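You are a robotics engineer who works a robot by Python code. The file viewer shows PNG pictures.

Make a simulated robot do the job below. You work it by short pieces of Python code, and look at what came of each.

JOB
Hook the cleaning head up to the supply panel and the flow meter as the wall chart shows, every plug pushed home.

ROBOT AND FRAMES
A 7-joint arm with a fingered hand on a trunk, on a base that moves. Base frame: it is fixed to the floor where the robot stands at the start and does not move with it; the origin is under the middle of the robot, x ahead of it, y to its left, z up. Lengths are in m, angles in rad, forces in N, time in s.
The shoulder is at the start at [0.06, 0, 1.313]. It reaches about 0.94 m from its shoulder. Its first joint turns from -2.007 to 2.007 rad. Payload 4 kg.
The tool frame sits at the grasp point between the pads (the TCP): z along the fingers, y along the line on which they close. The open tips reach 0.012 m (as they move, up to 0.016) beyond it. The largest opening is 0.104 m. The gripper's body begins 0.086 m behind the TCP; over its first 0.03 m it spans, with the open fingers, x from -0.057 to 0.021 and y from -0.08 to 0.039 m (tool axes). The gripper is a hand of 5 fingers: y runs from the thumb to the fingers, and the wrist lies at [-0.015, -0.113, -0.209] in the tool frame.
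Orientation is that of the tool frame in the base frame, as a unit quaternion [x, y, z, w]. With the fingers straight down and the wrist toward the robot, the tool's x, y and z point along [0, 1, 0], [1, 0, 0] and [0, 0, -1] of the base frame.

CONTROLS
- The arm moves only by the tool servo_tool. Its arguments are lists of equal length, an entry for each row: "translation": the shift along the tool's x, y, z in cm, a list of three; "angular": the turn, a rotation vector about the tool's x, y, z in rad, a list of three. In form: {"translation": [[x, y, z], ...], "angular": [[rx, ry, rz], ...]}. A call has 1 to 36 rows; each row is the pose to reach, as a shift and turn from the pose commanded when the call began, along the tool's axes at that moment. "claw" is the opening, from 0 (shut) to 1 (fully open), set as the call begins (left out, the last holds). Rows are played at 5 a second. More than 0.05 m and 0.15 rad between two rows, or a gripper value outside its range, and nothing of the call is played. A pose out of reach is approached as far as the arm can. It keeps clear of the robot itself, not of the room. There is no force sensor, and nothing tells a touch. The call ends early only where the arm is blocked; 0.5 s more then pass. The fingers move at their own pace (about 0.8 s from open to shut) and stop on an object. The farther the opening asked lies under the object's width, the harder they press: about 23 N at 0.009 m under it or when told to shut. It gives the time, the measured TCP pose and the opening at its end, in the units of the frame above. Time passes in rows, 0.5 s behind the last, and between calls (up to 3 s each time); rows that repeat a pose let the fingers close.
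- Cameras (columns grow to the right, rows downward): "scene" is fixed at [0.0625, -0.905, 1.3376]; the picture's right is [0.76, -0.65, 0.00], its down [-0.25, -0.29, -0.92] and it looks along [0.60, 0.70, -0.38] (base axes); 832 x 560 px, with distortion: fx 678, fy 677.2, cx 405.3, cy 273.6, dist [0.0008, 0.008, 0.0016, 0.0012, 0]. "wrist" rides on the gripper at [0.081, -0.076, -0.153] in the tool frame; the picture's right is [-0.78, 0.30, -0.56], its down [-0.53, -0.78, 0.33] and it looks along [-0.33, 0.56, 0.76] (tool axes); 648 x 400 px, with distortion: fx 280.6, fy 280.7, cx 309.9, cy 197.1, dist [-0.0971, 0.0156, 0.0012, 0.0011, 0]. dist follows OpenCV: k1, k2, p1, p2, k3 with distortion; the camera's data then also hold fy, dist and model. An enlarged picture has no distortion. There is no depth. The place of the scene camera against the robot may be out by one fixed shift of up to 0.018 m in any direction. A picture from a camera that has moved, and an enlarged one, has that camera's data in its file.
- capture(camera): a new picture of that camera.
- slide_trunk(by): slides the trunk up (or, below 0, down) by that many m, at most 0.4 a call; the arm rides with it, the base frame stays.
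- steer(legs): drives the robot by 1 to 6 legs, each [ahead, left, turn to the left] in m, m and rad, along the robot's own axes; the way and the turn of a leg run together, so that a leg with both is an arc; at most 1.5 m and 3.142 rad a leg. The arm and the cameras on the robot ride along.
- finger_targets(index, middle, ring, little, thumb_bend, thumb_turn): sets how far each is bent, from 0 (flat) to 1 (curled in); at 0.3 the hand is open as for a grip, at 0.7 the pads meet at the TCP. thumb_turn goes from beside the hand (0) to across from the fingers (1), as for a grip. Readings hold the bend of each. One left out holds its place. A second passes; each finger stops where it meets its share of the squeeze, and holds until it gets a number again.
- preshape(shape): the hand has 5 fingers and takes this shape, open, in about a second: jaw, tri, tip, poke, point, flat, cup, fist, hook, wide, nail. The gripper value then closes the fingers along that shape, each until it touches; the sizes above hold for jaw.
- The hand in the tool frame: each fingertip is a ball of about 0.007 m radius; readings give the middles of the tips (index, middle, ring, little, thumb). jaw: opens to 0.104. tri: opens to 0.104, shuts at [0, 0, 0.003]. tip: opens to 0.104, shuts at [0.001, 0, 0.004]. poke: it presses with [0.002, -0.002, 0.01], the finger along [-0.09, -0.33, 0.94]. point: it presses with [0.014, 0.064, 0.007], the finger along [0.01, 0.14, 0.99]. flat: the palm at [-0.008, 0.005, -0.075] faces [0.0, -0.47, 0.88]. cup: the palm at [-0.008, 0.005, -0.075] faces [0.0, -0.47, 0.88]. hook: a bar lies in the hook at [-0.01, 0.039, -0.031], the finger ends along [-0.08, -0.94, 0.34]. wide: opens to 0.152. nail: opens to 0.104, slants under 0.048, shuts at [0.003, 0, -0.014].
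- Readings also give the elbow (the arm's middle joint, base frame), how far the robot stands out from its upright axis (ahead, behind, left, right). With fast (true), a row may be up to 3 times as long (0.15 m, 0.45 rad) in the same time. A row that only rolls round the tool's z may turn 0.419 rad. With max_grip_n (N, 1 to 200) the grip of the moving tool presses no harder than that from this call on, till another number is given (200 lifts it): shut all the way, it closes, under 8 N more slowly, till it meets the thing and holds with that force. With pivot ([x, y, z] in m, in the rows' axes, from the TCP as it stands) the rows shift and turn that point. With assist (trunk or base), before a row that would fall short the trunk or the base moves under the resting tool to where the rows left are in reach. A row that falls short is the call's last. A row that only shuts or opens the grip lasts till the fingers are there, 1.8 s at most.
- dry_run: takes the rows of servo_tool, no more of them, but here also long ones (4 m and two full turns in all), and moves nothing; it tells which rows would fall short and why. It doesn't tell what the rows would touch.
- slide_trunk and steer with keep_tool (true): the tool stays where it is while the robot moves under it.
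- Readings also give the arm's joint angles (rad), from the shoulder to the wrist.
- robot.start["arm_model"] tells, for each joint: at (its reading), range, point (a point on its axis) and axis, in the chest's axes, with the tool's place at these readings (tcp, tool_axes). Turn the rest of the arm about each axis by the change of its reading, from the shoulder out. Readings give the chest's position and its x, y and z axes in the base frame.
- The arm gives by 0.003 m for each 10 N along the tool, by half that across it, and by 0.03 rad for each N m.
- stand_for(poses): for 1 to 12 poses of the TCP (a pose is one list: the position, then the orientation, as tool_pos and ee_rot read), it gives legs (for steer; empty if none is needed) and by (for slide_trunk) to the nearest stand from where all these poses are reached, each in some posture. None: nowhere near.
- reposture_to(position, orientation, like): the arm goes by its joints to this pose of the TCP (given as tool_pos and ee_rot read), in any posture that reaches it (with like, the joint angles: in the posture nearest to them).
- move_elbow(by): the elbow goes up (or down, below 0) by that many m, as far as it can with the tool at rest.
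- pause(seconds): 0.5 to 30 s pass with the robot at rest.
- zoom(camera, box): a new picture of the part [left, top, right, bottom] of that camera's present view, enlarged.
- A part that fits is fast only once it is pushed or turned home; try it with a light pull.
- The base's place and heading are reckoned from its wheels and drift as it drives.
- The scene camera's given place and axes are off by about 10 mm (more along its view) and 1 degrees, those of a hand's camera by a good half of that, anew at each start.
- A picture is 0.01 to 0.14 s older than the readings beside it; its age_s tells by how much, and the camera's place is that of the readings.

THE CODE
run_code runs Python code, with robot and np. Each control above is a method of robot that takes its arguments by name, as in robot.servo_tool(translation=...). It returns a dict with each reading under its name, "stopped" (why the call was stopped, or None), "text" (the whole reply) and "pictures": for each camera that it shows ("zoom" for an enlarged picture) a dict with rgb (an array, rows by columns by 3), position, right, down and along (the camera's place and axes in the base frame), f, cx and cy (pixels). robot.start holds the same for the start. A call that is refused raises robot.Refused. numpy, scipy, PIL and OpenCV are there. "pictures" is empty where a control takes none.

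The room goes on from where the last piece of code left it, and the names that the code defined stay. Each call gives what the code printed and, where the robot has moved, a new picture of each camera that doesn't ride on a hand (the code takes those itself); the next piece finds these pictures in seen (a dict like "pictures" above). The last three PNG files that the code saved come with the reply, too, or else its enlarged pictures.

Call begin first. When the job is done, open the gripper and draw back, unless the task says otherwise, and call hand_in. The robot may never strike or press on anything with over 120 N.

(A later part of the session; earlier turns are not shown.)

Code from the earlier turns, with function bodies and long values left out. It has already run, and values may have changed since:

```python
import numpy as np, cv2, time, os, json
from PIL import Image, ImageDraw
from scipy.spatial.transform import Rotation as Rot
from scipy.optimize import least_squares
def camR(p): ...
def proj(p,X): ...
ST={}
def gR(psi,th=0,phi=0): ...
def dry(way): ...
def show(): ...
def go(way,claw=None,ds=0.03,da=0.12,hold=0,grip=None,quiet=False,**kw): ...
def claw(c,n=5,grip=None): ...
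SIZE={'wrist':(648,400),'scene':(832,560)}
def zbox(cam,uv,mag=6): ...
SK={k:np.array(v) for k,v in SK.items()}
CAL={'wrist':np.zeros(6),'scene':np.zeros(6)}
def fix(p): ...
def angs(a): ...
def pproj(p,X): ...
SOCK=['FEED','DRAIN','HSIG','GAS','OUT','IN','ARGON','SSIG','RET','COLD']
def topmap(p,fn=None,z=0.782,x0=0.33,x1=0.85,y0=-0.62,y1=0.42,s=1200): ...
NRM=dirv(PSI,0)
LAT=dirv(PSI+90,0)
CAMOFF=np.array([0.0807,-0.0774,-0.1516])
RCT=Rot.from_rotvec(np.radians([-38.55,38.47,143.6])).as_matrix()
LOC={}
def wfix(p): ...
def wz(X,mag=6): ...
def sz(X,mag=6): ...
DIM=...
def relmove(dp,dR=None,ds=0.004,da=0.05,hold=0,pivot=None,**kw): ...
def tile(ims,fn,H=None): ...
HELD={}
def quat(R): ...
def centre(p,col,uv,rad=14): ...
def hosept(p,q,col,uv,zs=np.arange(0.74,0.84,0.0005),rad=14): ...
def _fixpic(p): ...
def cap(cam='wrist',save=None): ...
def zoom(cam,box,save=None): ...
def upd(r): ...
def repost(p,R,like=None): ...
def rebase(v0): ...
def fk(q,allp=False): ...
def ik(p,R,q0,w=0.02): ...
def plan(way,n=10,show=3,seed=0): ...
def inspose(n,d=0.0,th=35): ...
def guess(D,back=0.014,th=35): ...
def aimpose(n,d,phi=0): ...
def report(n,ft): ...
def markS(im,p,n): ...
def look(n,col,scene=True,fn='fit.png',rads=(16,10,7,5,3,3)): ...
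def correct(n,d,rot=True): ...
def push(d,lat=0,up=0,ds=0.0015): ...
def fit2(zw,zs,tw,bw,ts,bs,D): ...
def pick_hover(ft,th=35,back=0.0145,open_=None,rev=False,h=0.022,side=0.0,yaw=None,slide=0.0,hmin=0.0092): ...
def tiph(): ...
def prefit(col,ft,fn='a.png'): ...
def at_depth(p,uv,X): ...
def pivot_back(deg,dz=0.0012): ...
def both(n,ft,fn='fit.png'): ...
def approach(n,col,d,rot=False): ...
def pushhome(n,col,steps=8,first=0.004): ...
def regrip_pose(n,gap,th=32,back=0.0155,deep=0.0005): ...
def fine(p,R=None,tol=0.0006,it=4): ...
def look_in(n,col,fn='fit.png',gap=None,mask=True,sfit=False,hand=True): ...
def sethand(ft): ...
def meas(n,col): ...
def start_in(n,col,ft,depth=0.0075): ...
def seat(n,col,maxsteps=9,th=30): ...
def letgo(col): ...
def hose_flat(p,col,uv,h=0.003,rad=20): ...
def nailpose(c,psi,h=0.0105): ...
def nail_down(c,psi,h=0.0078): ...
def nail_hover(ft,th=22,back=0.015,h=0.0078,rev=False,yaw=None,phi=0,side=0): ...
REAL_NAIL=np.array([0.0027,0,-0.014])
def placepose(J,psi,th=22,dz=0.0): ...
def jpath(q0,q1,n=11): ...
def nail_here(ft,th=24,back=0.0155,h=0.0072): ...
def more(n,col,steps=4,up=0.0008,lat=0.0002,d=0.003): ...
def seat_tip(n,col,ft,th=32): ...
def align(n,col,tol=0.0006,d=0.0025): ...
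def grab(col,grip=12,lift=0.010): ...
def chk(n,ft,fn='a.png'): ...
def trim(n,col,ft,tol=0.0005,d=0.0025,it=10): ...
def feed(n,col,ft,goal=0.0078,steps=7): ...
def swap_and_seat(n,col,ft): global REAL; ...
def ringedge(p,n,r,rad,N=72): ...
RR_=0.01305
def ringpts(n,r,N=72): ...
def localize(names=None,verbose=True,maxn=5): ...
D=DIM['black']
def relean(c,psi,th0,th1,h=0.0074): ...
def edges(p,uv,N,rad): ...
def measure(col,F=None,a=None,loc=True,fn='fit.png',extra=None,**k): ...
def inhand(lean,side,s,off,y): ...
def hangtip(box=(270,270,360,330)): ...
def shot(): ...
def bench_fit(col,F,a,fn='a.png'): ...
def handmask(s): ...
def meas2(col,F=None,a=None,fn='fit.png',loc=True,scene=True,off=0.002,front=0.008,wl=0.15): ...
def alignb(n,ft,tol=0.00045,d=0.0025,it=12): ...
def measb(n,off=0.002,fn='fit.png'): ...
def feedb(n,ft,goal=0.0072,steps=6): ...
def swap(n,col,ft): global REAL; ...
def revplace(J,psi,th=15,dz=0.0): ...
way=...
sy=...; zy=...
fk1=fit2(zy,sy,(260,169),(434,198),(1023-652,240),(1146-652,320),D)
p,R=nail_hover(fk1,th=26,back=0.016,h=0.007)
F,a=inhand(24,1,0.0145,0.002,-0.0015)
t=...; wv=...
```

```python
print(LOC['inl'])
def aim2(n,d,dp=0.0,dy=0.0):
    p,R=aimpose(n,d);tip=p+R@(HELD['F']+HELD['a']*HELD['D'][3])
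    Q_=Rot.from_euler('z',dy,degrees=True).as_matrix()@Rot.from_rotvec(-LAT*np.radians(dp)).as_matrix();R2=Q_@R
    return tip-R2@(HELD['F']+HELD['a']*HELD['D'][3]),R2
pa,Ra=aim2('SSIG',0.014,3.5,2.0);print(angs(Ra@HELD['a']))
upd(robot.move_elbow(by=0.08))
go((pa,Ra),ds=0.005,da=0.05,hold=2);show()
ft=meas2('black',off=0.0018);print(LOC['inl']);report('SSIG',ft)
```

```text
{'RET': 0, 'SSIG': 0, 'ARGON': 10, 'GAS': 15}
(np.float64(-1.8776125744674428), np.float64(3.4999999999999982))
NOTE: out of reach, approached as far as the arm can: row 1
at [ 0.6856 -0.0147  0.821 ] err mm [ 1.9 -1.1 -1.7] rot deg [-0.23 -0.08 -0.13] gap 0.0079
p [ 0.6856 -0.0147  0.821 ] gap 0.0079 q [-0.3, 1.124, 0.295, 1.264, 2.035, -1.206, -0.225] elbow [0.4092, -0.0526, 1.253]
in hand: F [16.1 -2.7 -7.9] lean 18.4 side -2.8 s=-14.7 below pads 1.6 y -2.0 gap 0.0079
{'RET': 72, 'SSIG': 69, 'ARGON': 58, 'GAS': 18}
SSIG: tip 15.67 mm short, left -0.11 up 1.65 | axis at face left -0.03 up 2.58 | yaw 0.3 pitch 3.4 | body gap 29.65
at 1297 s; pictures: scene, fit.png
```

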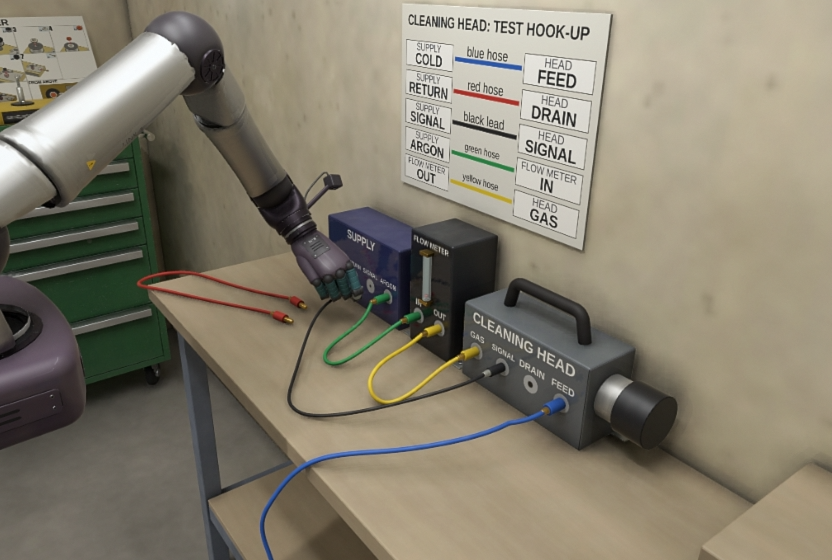

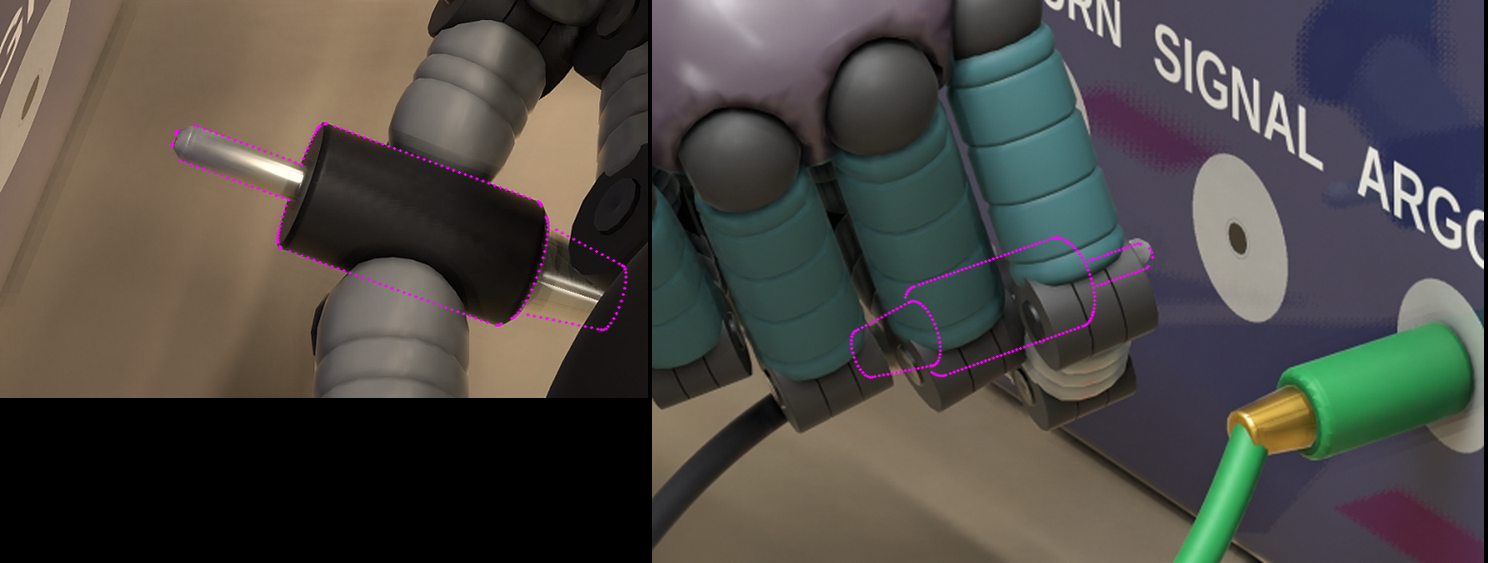

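```python
def localize(names=None,verbose=True,maxn=5):
    full=cap('wrist');f=fix(full);W,H=SIZE['wrist']
    o0=f['position']+0.34*(full['tp']+full['tR']@CAMOFF-full['position']);R0=camR(f);f0=dict(f);f0['position']=o0
    cand=[]
    for n in sorted(names or SOCK,key=lambda n:np.linalg.norm(SK[n]-o0)):
        if (SK[n]-o0)@f['along']<0.05 or (SK[n]-o0)@NRM<0.003: continue
        uv=proj(f0,SK[n]);Xc=(SK[n]-o0)@R0
        if 10<uv[0]<W-10 and 10<uv[1]<H-10 and np.hypot(*Xc[:2])/Xc[2]<1.6: cand.append(n)
    k=max(maxn,4)
    if len(cand)>k: cand=cand[:k-1]+[cand[min(len(cand)-1,k+1)]]
    Z={n:zoom('wrist',zbox('wrist',proj(f0,SK[n]),5)) for n in cand}
    def setp(z,x):
        R=Rot.from_rotvec(x[3:]*1e-3).as_matrix()@R0;z.update(position=o0+x[:3]*1e-3,right=R[:,0],down=R[:,1],along=R[:,2],fixed=True);return z
    best=None;ex,ey=R0[:,0],R0[:,1]
    for x0 in [np.zeros(3),NRM*1.5,-NRM*1.5,LAT*1.8,-LAT*1.8,NRM*3,-NRM*3]:
        x=np.r_[x0,0,0,0]
        for rad in (12,7,4,3):
            M={n:ringedge(setp(z,x),n,RR_,rad) for n,z in Z.items()}
            def fr(y,raw=False):
                r=[y[:3]/0.8,y[3:]/0.9];E={}
                for n,(X,q,Nn,w) in M.items():
                    e=((pproj(setp(Z[n],y),X)-q)*Nn).sum(1);E[n]=e;sc=rad/4
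                    r.append(np.sign(e)*sc*np.sqrt(np.log1p((e/sc)**2))*w*0.55)
                return E if raw else np.concatenate(r)
            s=least_squares(fr,x);x=s.x
        E=fr(x,True);inl={n:int(((abs(E[n])<1)&(M[n][3]>0.4)).sum()) for n in M};sc_=sum(inl.values())
        if best is None or sc_>best[0]: best=(sc_,x,inl,s)
        if not Z or sc_>=38*len(Z): break
    sc_,x,inl,s=best
    if sc_<45: x=np.zeros(6)
    R=Rot.from_rotvec(x[3:]*1e-3).as_matrix()@R0;o=o0+x[:3]*1e-3
    Rn=R@Rot.from_rotvec(CAL['wrist'][3:]).as_matrix().T;Rt=Rn@RCT.T;tp=o-Rn@CAL['wrist'][:3]-Rt@CAMOFF
    LOC.update(o=o,R=R,tp=tp,tR=Rt,full=full,inl=inl)
    if verbose: print('loc',inl,'d',np.round(x,2),'tool',tp,'vs reading',np.round((tp-ST['p'])*1000,1))
    return wfix(full)
BK=dict(lean=18.0,off=0.0016)
ft=measb('SSIG');ft=alignb('SSIG',ft,d=0.004);print(LOC['inl'])
```

```text
in hand: F [16.1 -2.7 -8. ] lean 18.0 side -2.9 s=-14.7 below pads 1.6 y -1.9 gap 0.0079
SSIG: tip 15.67 mm short, left -0.08 up 1.81 | axis at face left 0.04 up 2.84 | yaw 0.4 pitch 3.8 | body gap 29.64
in hand: F [16.1 -2.7 -8. ] lean 18.0 side -2.9 s=-14.7 below pads 1.6 y -1.9 gap 0.0079
SSIG: tip 4.25 mm short, left -0.35 up 0.05 | axis at face left -0.31 up 0.33 | yaw 0.4 pitch 3.7 | body gap 18.22
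{'RET': 72, 'SSIG': 72, 'ARGON': 58, 'GAS': 8}
at 1298 s; pictures: scene, fit.png
```

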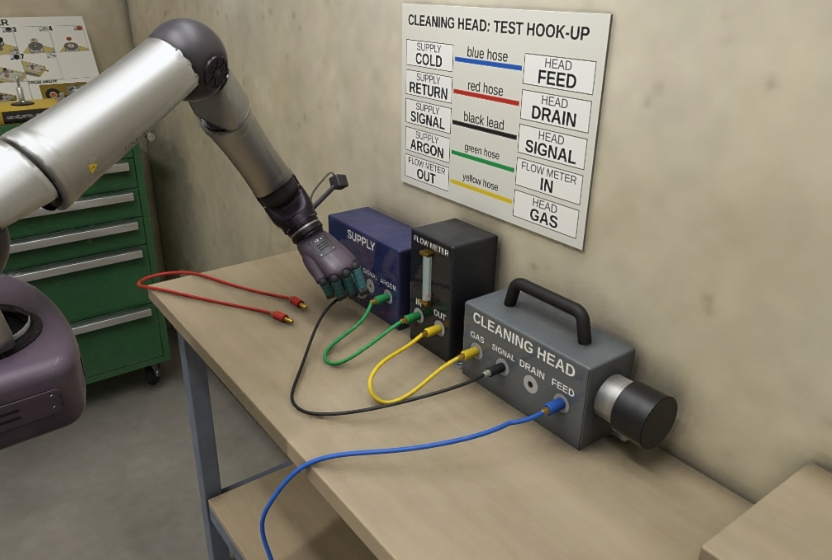

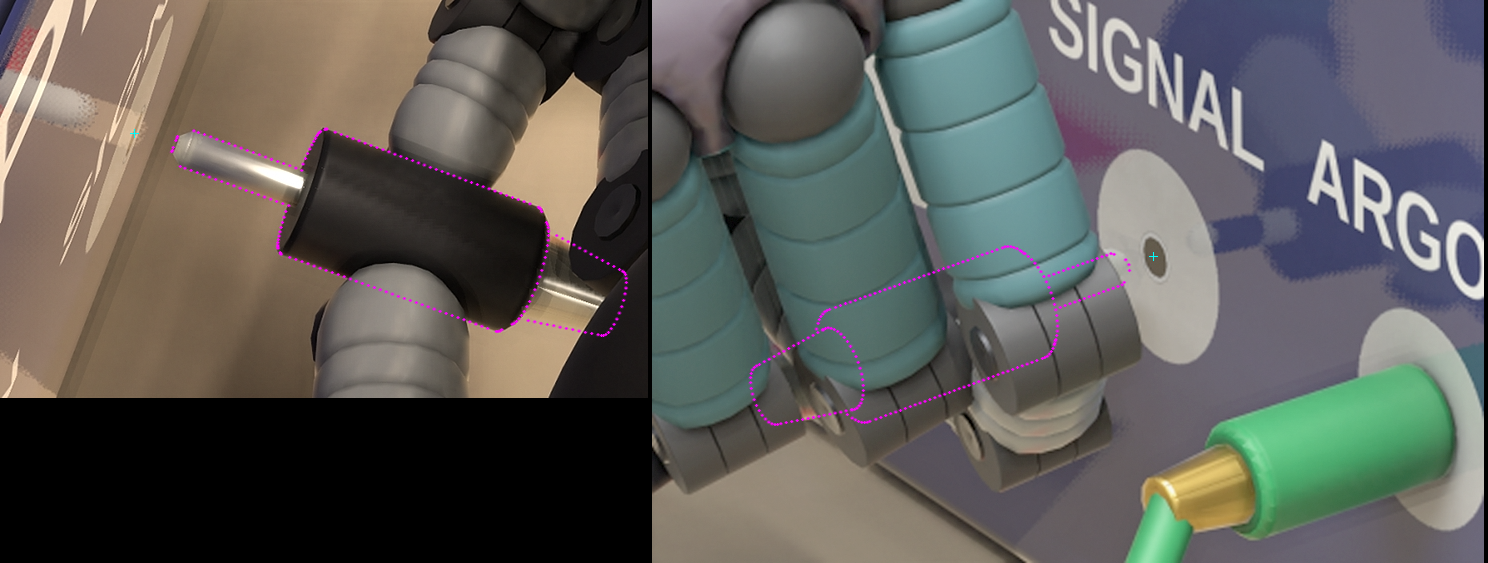

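```python
ft['e']=ft['e']+[0,0.00025,0.0006]
ft=feedb('SSIG',ft)
```

```text
in hand: F [16.  -2.9 -8. ] lean 18.0 side -3.6 s=-14.7 below pads 1.6 y -2.0 gap 0.0079
SSIG: tip -2.68 mm short, left -0.13 up -0.41 | axis at face left -0.18 up -0.58 | yaw 1.1 pitch 3.6 | body gap 11.29
   depth 2.7 lag 0.3
poor loc {}
in hand: F [15.3 -2.8 -8.2] lean 18.0 side -4.4 s=-13.9 below pads 1.6 y -1.7 gap 0.0078
SSIG: tip -4.00 mm short, left -0.56 up -0.30 | axis at face left -0.69 up -0.56 | yaw 1.8 pitch 3.7 | body gap 9.96
    {}
   depth 4.0 lag 1.5
poor loc {}
in hand: F [15.3 -2.4 -8.2] lean 18.0 side -3.3 s=-13.9 below pads 1.6 y -1.6 gap 0.0073
SSIG: tip -5.80 mm short, left -1.37 up 0.19 | axis at face left -1.45 up -0.20 | yaw 0.8 pitch 3.8 | body gap 8.16
    {}
   depth 5.8 lag 2.2
poor loc {}
in hand: F [15.  -2.1 -8.3] lean 18.0 side -2.9 s=-13.6 below pads 1.6 y -1.4 gap 0.0073
SSIG: tip -7.62 mm short, left -0.38 up -0.61 | axis at face left -0.42 up -1.09 | yaw 0.3 pitch 3.6 | body gap 6.35
    {}
   depth 7.6 lag 2.9
at 1303 s; pictures: scene, fit.png, a.png
```

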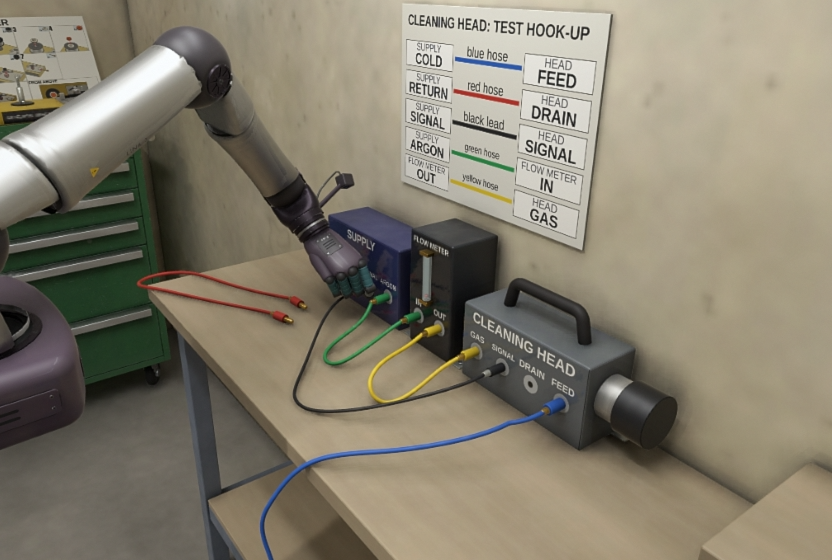

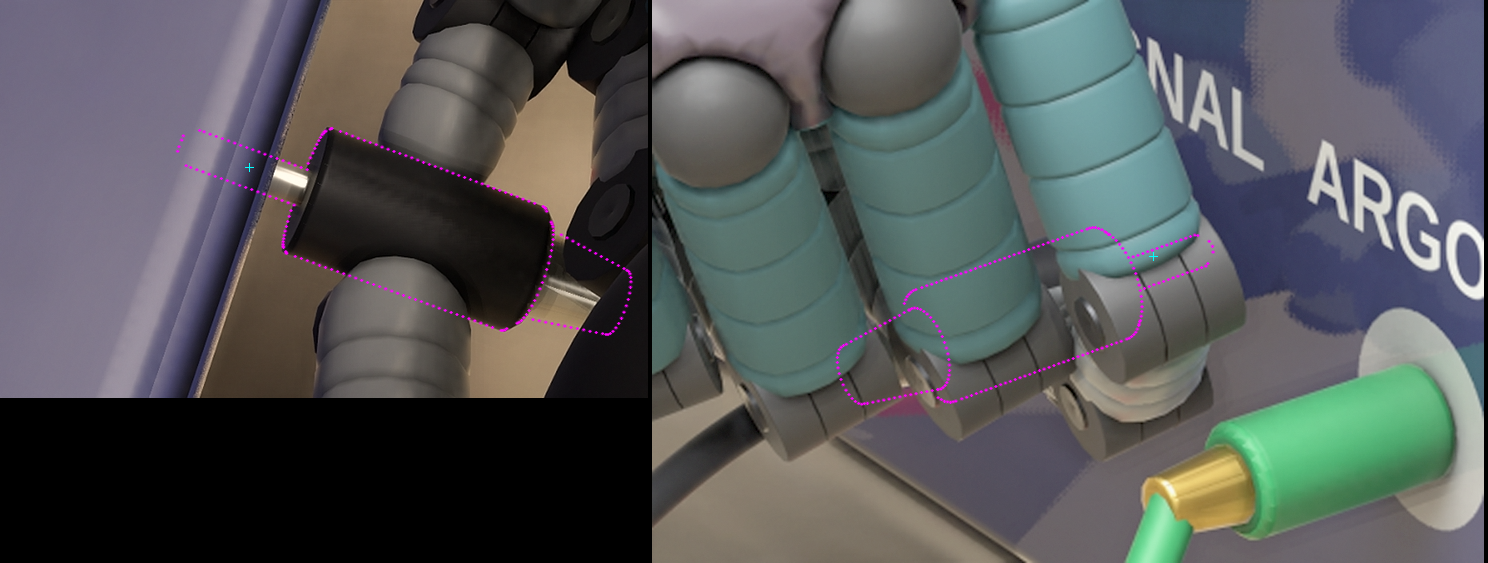

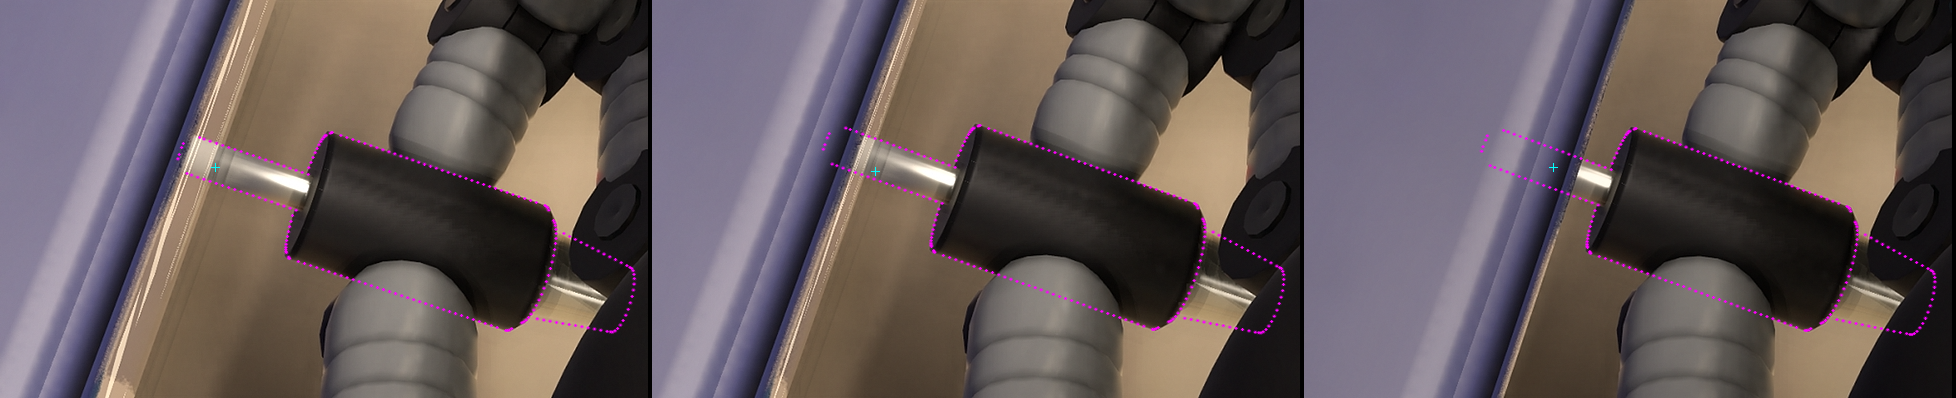

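```python
ft=swap('SSIG','black',ft)
if ft['inl']>0.6: ft=seat_tip('SSIG','black',ft)
```

```text
gap 0.0231 tips [[0.0037, 0.019, -0.014], [-0.0094, -0.0043, -0.0466], [0.0029, -0.0195, -0.0152]] p [ 0.7123 -0.0153  0.8203]
gap 0.0197 tips [[0.0002, 0.0175, 0.0044], [-0.0094, -0.0043, -0.0466], [-0.0003, -0.0186, 0.0035]] p [ 0.6683 -0.0124  0.8838]
SSIG: tip -8.18 mm short, left 0.08 up 0.05 | axis at face left -0.04 up -0.31 | yaw 0.9 pitch 2.5 | body gap 5.80
   inl 0.80 tool depth -60.9 left -0.7 up 50.3 tips [[0.0002, 0.0175, 0.0044], [-0.0003, -0.0186, 0.0035]]
gap 0.0197 tips [[0.0002, 0.0175, 0.0044], [-0.0094, -0.0043, -0.0466], [-0.0003, -0.0186, 0.0035]] p [ 0.687  -0.0119  0.8386]
in hand: F [26.5 -0.4 23.2] lean 28.5 side -1.4 s=-32.3 below pads 3.2 y 0.4 gap 0.0197
SSIG: tip -8.18 mm short, left 0.14 up 0.21 | axis at face left -0.05 up -0.26 | yaw 1.3 pitch 3.3 | body gap 5.79
   inl 0.98 tool depth -40.6 left -0.5 up 5.1 tips [[0.0002, 0.0175, 0.0044], [-0.0003, -0.0186, 0.0035]]
fine err [-0.1  0.3 -0.3]
gap 0.0014 tips [[0.0015, 0.0081, 0.0054], [-0.0089, -0.0033, -0.059], [-0.0014, -0.0091, 0.0038]] p [ 0.6891 -0.0149  0.8353]
in hand: F [28.  -1.3 20.8] lean 29.2 side -1.8 s=-32.5 below pads 0.1 y -0.3 gap 0.0014
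SSIG: tip -9.52 mm short, left 0.19 up 0.18 | axis at face left -0.13 up -0.33 | yaw 1.9 pitch 3.1 | body gap 4.45
   inl 0.91 tool depth -39.2 left -1.6 up 2.1 tips [[0.0015, 0.0081, 0.0054], [-0.0014, -0.0091, 0.0038]]
in hand: F [28.8 -1.2 22. ] lean 29.8 side -1.7 s=-33.8 below pads 0.3 y -0.2 gap 0.0001
SSIG: tip -9.56 mm short, left 0.22 up 0.16 | axis at face left -0.09 up -0.25 | yaw 1.8 pitch 2.5 | body gap 4.42
   inl 0.87 tool depth -40.5 left -1.5 up 2.7 tips [[0.0048, 0.0079, 0.005], [0.0007, -0.0093, 0.0027]]
in hand: F [27.1 -1.3 21. ] lean 29.0 side -2.0 s=-31.7 below pads 0.8 y -0.2 gap 0.0001
SSIG: tip -9.51 mm short, left 0.20 up 0.23 | axis at face left -0.14 up -0.30 | yaw 2.1 pitch 3.2 | body gap 4.46
   inl 0.89 tool depth -38.5 left -1.6 up 2.7 tips [[0.0008, 0.0084, 0.0049], [-0.0014, -0.0076, 0.0033]]
in hand: F [26.7 -1.5 20.4] lean 28.5 side -2.4 s=-31.2 below pads 0.8 y -0.2 gap 0.0001
SSIG: tip -9.50 mm short, left 0.26 up 0.29 | axis at face left -0.15 up -0.30 | yaw 2.4 pitch 3.6 | body gap 4.46
   inl 0.88 tool depth -37.9 left -1.8 up 2.5 tips [[0.0008, 0.0084, 0.0049], [-0.0014, -0.0076, 0.0033]]
in hand: F [26.  -1.5 20.2] lean 28.4 side -3.0 s=-30.4 below pads 0.9 y 0.0 gap 0.0001
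SSIG: tip -9.65 mm short, left 0.30 up 0.33 | axis at face left -0.19 up -0.28 | yaw 2.9 pitch 3.6 | body gap 4.31
   inl 0.88 tool depth -37.0 left -1.9 up 2.8 tips [[0.0008, 0.0084, 0.0049], [-0.0037, -0.0076, 0.0034]]
in hand: F [25.7 -1.2 20.2] lean 28.5 side -3.0 s=-30.2 below pads 1.0 y 0.3 gap 0.0001
SSIG: tip -10.54 mm short, left 0.33 up 0.34 | axis at face left -0.19 up -0.27 | yaw 2.8 pitch 3.3 | body gap 3.42
   inl 0.88 tool depth -35.9 left -1.5 up 3.1 tips [[0.0008, 0.0084, 0.0049], [-0.0032, -0.0076, 0.0027]]
in hand: F [25.4 -1.3 20.9] lean 31.0 side -2.6 s=-30.3 below pads 0.5 y 0.1 gap 0.0001
SSIG: tip -14.45 mm short, left 0.31 up -0.01 | axis at face left -0.31 up -0.22 | yaw 2.4 pitch 0.8 | body gap -0.46
   inl 0.81 tool depth -32.1 left -1.4 up 4.1 tips [[0.0008, 0.0084, 0.0049], [-0.0032, -0.0076, 0.0027]]
cmd [15.   1.4  1. ] moved [8.4 0.1 1.4]
at 1329 s; pictures: scene, fit.png, a.png
```

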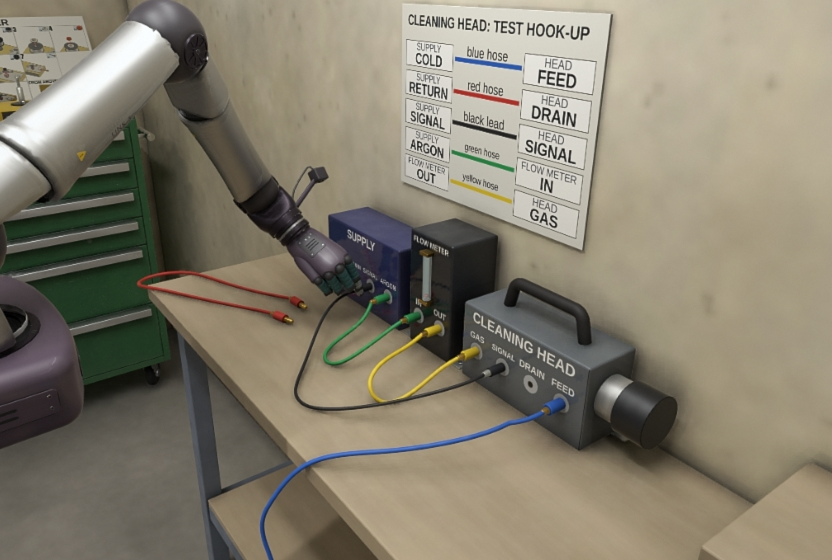

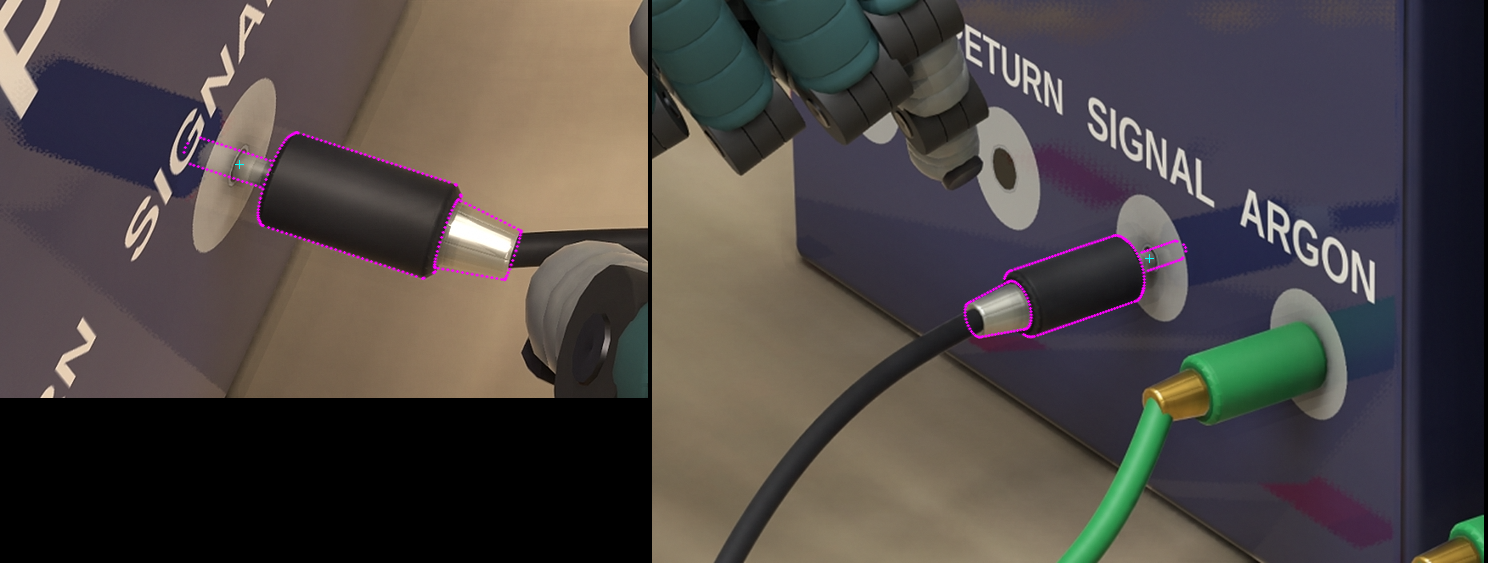

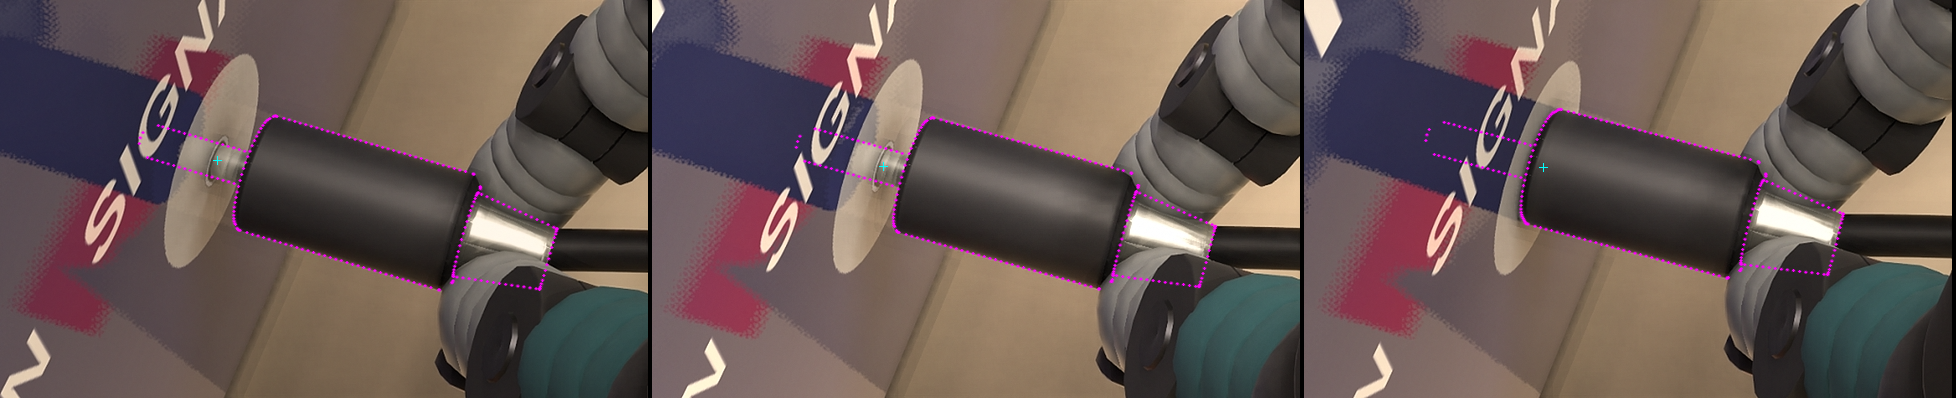

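```python
ft=more('SSIG','black',steps=1,up=0.0,lat=0.0012,d=0.0008)
letgo('black');relmove(-NRM*0.02+[0,0,0.015],ds=0.01,hold=2)
ft=look_in('SSIG','black',gap=0,mask=False,hand=False,sfit=True)
way=[(np.array([0.56,0.02,0.92]),gR(25,15)),(np.array([0.55,0.05,0.87]),gR(70,12))]
print(dry(way)['text'][:100]);go(way,claw=0.24,ds=0.02,hold=2);show()
w=localize();Image.fromarray(w['rgb']).save('w.png');topmap(cap('scene'),'map.png');
```

```text
in hand: F [25.3 -1.1 20.9] lean 31.9 side -2.2 s=-30.2 below pads 0.1 y 0.1 gap 0.0001
SSIG: tip -14.45 mm short, left 0.18 up -0.27 | axis at face left -0.30 up -0.24 | yaw 1.9 pitch -0.1 | body gap -0.46
   inl 0.80 tool depth -32.1 left -1.2 up 4.2 tips [[0.0014, 0.0088, 0.0042], [-0.0032, -0.0076, 0.0027]]
lag 6.6
gap 0.0231 tips [[0.0006, 0.0185, 0.0036], [-0.0081, -0.0045, -0.0478], [-0.0001, -0.0193, 0.0026]] p [ 0.6977 -0.0162  0.8373]
SSIG: tip -14.62 mm short, left 0.13 up -0.12 | axis at face left -0.22 up -0.20 | yaw 1.4 pitch 0.3 | body gap -0.62
   inl 0.79 tool depth -58.0 left -0.8 up 58.6 tips [[0.0006, 0.0185, 0.0036], [-0.0001, -0.0193, 0.0026]]
every row is in reach
fingertips at the last pose, as now bent (base frame): [[0.565, 0.045, 0.865],
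at [0.5497 0.0486 0.8677] err mm [0.3 1.4 2.3] rot deg [-0.12 -0.45  0.03] gap 0.0244
p [0.5497 0.0486 0.8677] gap 0.0244 q [-0.218, 0.66, 0.356, 2.053, 1.265, -0.552, -0.534] elbow [0.3131, -0.1003, 1.38]
loc {'COLD': 72, 'RET': 72, 'SSIG': 57, 'ARGON': 57, 'GAS': 56} d [ 0.42  0.65  0.03  1.   -0.31 -0.46] tool [0.5506 0.0492 0.8688] vs reading [0.9 0.6 1.1]
at 1339 s; pictures: scene, fit.png, w.png, map.png
```

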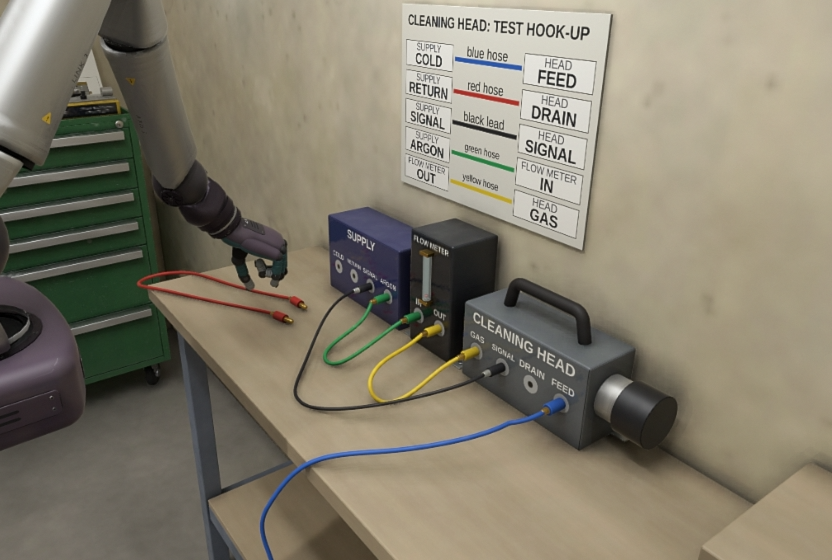

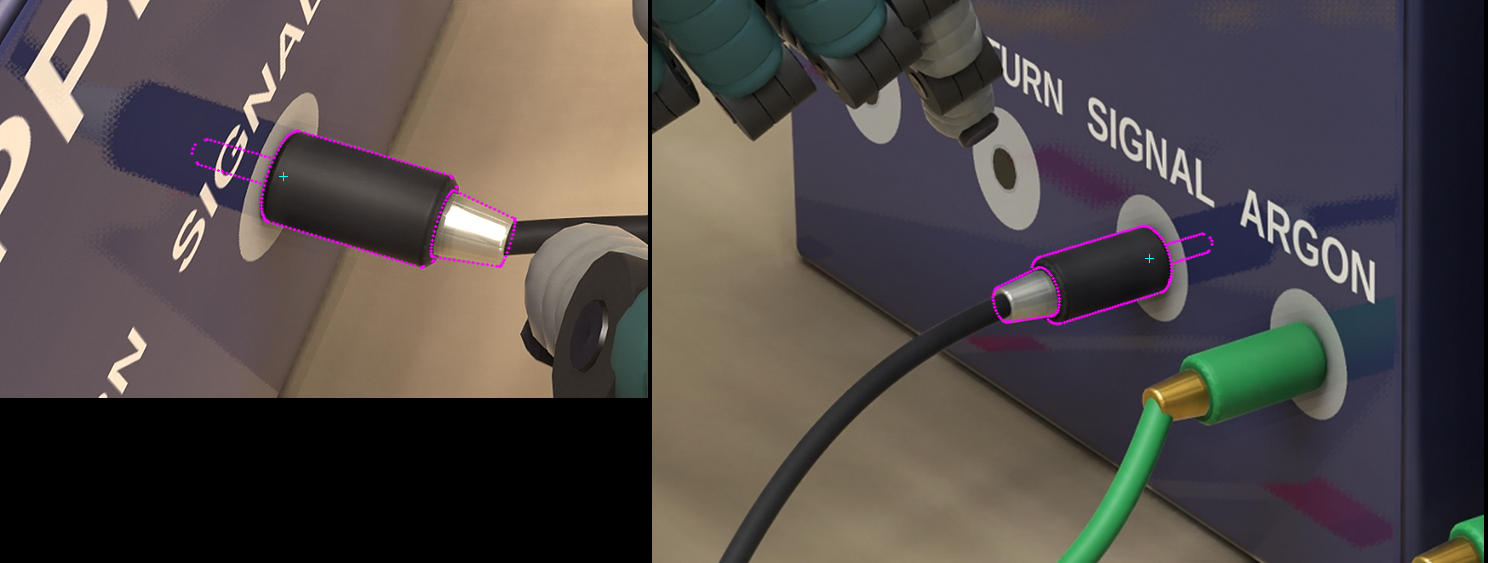

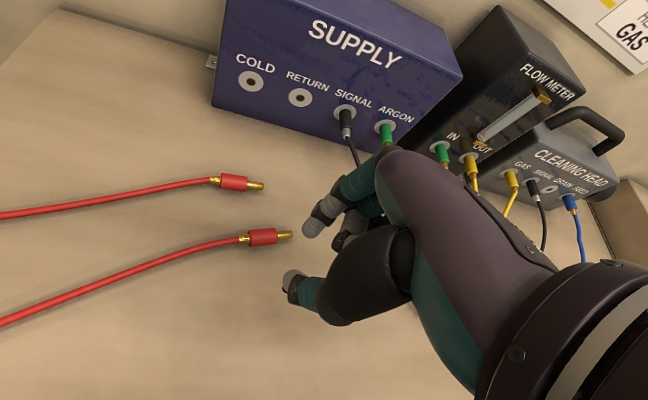

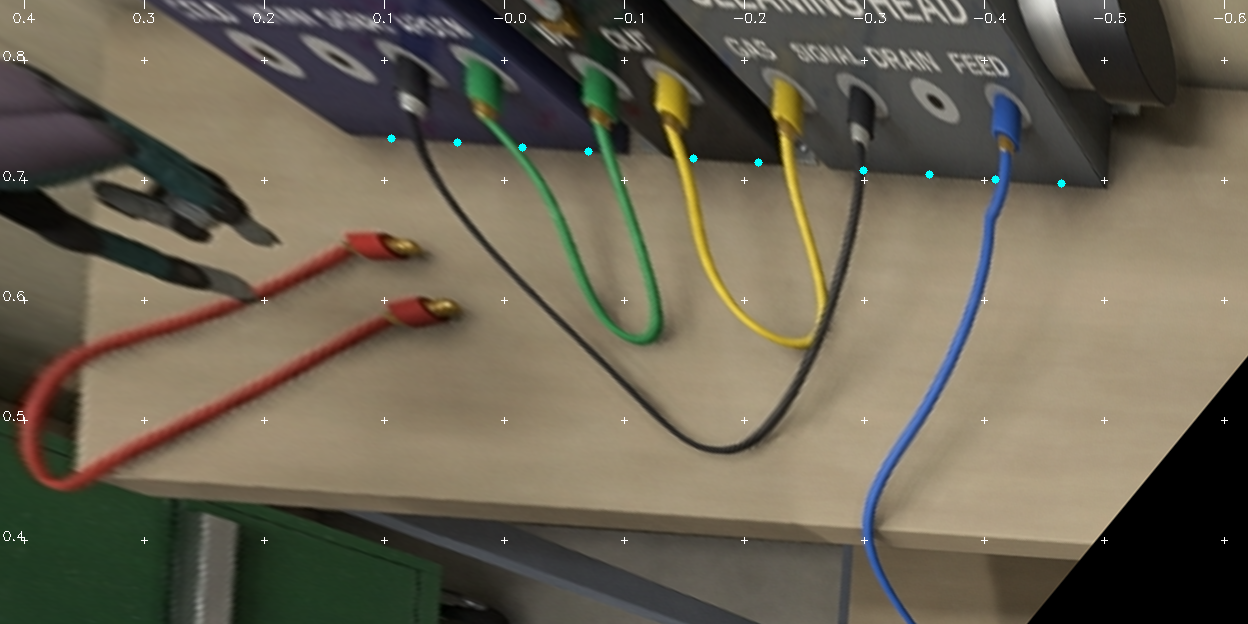

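```python
import inspect
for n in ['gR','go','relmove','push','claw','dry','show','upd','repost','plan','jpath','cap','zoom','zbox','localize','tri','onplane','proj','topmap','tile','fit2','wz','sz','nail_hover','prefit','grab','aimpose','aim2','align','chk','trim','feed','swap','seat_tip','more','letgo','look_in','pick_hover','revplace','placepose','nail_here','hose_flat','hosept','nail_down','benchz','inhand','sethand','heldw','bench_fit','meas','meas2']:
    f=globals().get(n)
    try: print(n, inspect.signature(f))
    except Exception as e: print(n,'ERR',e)
s=cap('scene')
from PIL import Image
Image.fromarray(s['rgb']).save('s.png')
topmap(s,'map.png')
```

```text
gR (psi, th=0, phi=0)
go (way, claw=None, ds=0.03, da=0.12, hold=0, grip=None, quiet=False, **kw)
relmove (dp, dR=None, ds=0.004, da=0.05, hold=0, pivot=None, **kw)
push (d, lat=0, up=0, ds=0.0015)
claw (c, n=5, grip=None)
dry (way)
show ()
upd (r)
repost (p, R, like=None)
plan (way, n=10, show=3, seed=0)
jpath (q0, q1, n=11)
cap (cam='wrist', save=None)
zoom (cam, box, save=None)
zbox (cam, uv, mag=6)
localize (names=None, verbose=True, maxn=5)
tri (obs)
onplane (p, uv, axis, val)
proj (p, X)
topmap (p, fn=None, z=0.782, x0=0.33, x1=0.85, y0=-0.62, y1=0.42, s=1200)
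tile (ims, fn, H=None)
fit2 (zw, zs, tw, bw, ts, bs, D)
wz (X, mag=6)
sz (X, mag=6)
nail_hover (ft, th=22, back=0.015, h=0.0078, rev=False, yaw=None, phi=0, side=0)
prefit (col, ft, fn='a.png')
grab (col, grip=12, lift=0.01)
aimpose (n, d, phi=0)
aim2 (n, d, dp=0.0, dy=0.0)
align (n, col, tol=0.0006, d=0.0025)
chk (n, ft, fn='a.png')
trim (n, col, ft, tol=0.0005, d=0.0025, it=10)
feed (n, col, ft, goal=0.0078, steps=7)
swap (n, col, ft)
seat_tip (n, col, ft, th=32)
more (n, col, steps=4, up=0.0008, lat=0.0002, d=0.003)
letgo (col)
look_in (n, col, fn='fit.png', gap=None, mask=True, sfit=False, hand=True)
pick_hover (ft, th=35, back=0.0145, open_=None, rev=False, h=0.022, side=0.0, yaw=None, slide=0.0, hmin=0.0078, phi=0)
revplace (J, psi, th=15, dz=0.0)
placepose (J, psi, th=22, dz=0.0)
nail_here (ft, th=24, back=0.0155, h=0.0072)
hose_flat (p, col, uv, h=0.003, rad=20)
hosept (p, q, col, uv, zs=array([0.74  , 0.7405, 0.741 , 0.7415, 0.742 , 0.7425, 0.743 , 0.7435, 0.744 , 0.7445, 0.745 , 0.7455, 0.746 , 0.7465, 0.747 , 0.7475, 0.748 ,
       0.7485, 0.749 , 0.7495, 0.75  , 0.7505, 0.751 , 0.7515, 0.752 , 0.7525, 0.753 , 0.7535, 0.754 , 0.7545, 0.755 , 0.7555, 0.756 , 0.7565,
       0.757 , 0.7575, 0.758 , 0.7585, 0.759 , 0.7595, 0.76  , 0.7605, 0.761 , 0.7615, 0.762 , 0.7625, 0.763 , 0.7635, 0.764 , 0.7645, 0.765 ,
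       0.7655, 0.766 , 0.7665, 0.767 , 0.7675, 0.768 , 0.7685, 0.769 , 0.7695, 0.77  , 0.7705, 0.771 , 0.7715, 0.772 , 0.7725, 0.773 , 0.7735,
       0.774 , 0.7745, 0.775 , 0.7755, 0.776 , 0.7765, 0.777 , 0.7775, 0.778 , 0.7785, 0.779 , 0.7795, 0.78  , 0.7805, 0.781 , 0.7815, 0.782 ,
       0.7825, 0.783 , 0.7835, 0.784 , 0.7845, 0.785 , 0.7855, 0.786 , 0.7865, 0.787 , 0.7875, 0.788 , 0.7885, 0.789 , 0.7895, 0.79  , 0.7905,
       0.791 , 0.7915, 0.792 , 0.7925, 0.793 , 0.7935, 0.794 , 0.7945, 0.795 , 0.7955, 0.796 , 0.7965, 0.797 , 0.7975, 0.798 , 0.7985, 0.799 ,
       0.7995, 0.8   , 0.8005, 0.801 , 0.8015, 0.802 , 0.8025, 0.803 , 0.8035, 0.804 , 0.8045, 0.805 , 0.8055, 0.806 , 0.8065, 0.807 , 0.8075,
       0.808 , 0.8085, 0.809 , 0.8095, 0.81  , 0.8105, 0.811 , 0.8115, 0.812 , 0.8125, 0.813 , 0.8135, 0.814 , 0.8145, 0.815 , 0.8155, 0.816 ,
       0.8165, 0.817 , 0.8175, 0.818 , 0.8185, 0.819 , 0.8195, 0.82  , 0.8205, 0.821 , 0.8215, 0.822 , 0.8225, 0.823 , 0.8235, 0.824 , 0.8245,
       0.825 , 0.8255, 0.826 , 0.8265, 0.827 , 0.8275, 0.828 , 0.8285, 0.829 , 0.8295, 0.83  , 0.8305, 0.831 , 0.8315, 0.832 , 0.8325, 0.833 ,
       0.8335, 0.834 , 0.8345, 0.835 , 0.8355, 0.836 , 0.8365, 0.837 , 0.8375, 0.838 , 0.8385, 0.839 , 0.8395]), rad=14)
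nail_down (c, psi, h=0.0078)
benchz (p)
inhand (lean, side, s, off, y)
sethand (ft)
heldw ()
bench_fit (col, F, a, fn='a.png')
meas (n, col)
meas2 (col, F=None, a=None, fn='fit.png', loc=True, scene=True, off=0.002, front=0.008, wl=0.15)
at 1339 s; pictures: s.png, map.png
```

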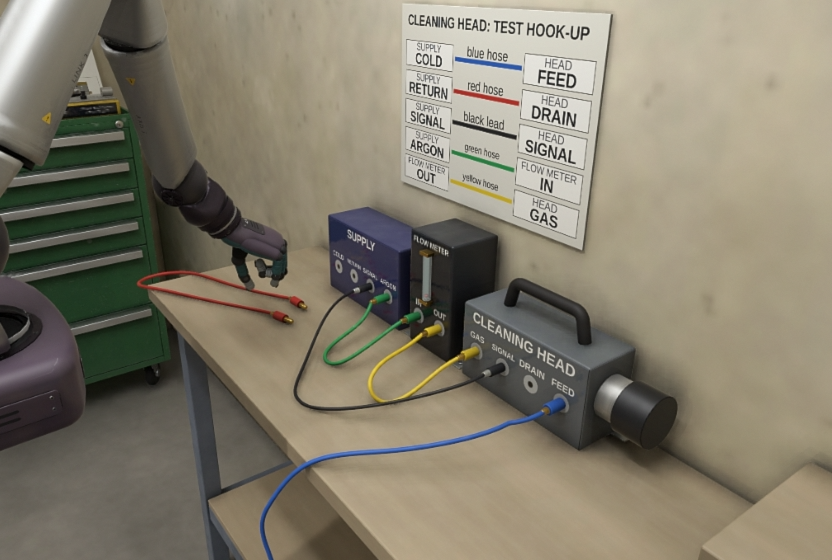

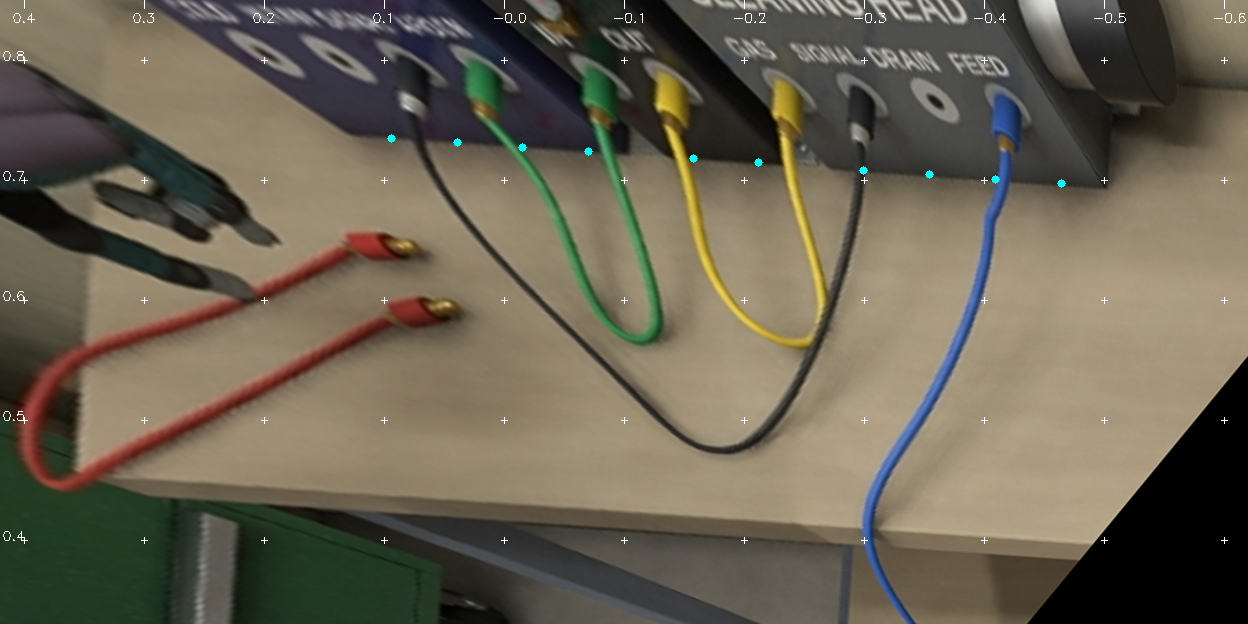

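```python
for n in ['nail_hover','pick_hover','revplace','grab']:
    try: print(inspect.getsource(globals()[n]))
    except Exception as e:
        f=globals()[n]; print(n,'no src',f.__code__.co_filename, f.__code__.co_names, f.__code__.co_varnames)
show()
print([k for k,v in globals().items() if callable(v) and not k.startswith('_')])
```

```text
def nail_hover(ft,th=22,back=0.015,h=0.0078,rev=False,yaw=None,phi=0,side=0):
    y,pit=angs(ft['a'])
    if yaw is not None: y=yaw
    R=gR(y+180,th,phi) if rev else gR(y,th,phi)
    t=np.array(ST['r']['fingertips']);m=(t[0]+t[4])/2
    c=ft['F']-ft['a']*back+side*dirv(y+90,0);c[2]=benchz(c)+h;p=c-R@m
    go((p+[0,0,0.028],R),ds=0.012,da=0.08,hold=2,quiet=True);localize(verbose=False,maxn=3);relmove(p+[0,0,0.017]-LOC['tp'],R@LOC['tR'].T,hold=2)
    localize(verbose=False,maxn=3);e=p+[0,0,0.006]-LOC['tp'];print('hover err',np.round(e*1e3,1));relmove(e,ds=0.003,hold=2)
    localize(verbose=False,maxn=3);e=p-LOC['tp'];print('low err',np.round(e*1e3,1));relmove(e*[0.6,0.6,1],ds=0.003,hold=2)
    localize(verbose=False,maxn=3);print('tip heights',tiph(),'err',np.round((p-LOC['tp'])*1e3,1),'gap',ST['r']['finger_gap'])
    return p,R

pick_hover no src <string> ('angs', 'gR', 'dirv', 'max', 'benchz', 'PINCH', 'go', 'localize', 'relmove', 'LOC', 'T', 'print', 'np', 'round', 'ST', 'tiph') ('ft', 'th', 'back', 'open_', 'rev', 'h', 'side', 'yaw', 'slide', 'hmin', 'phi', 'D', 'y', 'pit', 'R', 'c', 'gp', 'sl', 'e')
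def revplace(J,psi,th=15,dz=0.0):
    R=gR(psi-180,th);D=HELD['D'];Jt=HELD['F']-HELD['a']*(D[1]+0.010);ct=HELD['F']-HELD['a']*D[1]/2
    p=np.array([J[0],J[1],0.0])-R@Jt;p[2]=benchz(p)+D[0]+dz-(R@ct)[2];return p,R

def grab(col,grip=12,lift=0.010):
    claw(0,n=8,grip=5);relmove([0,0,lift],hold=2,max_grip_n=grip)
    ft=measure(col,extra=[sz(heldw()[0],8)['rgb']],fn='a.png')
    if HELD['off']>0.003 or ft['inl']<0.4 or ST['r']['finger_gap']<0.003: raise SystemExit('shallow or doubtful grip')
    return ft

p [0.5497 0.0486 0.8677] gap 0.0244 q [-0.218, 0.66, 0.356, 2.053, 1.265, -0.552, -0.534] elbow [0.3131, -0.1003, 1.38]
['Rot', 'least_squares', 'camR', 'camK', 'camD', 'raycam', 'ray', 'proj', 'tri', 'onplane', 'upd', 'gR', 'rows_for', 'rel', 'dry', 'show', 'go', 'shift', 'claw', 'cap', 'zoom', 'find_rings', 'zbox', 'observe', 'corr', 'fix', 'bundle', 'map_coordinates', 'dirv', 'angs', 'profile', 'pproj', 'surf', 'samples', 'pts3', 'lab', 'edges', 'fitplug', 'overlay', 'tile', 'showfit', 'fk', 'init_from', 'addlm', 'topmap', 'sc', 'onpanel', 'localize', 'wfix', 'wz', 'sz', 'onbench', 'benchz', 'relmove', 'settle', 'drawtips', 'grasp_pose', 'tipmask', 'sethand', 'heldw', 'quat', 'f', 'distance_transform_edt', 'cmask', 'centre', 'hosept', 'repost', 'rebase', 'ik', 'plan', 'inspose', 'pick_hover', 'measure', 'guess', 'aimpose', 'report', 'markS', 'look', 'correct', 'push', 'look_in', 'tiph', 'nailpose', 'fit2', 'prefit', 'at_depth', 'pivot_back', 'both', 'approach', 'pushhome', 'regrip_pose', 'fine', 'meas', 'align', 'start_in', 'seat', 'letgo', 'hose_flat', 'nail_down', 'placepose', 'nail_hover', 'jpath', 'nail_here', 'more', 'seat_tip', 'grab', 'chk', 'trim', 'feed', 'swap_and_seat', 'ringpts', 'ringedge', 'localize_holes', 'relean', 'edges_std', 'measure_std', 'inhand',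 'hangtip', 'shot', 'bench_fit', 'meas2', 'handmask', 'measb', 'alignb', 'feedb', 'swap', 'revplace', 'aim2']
at 1339 s; pictures: none, as the robot has not moved
```

```python
D=DIM['red'];print(D)
claw(0.26,n=4)
go(([0.632,0.095,0.84],gR(80,15)),ds=0.015,da=0.08,hold=2)
w=localize()
X=np.array([0.635,0.10,0.786])
zy=wz(X,3); sy=sz(X,8); tile([zy['rgb'],sy['rgb']],'a.png')
for ps in (120,140,160,175):
    print(ps,dry([([0.64,0.11,0.785],gR(80,15)),([0.65,0.14,0.785],gR(ps,15))])['text'][:260])
```

```text
[0.0079, 0.026, 0.0039, 0.0179]
gap 0.0261 tips [[-0.0004, 0.0212, 0.004], [-0.0081, -0.0045, -0.0478], [-0.0005, -0.0202, 0.0025]] p [0.5499 0.0487 0.868 ]
at [0.632  0.0958 0.8402] err mm [ 0.  -0.8 -0.2] rot deg [0.11 0.38 0.13] gap 0.0261
loc {'COLD': 72, 'RET': 9, 'SSIG': 0, 'ARGON': 1, 'GAS': 6} d [ 0.69 -1.16  0.19  0.12 -0.25 -0.06] tool [0.6335 0.0952 0.8405] vs reading [ 1.5 -0.5  0.2]
120 every row is in reach
fingertips at the last pose, as now bent (base frame): [[0.665, 0.153, 0.783], [0.654, 0.123, 0.83], [0.661, 0.105, 0.834], [0.666, 0.094, 0.837], [0.628, 0.132, 0.784]]
140 every row is in reach
fingertips at the last pose, as now bent (base frame): [[0.66, 0.159, 0.783], [0.66, 0.126, 0.83], [0.673, 0.112, 0.834], [0.681, 0.103, 0.837], [0.633, 0.126, 0.784]]
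160 every row is in reach
fingertips at the last pose, as now bent (base frame): [[0.653, 0.162, 0.783], [0.665, 0.131, 0.83], [0.681, 0.122, 0.834], [0.692, 0.117, 0.837], [0.639, 0.122, 0.784]]
175 every row is in reach
fingertips at the last pose, as now bent (base frame): [[0.648, 0.163, 0.783], [0.667, 0.136, 0.83], [0.685, 0.132, 0.834], [0.697, 0.13, 0.837], [0.645, 0.12, 0.784]]
at 1342 s; pictures: scene, a.png
```

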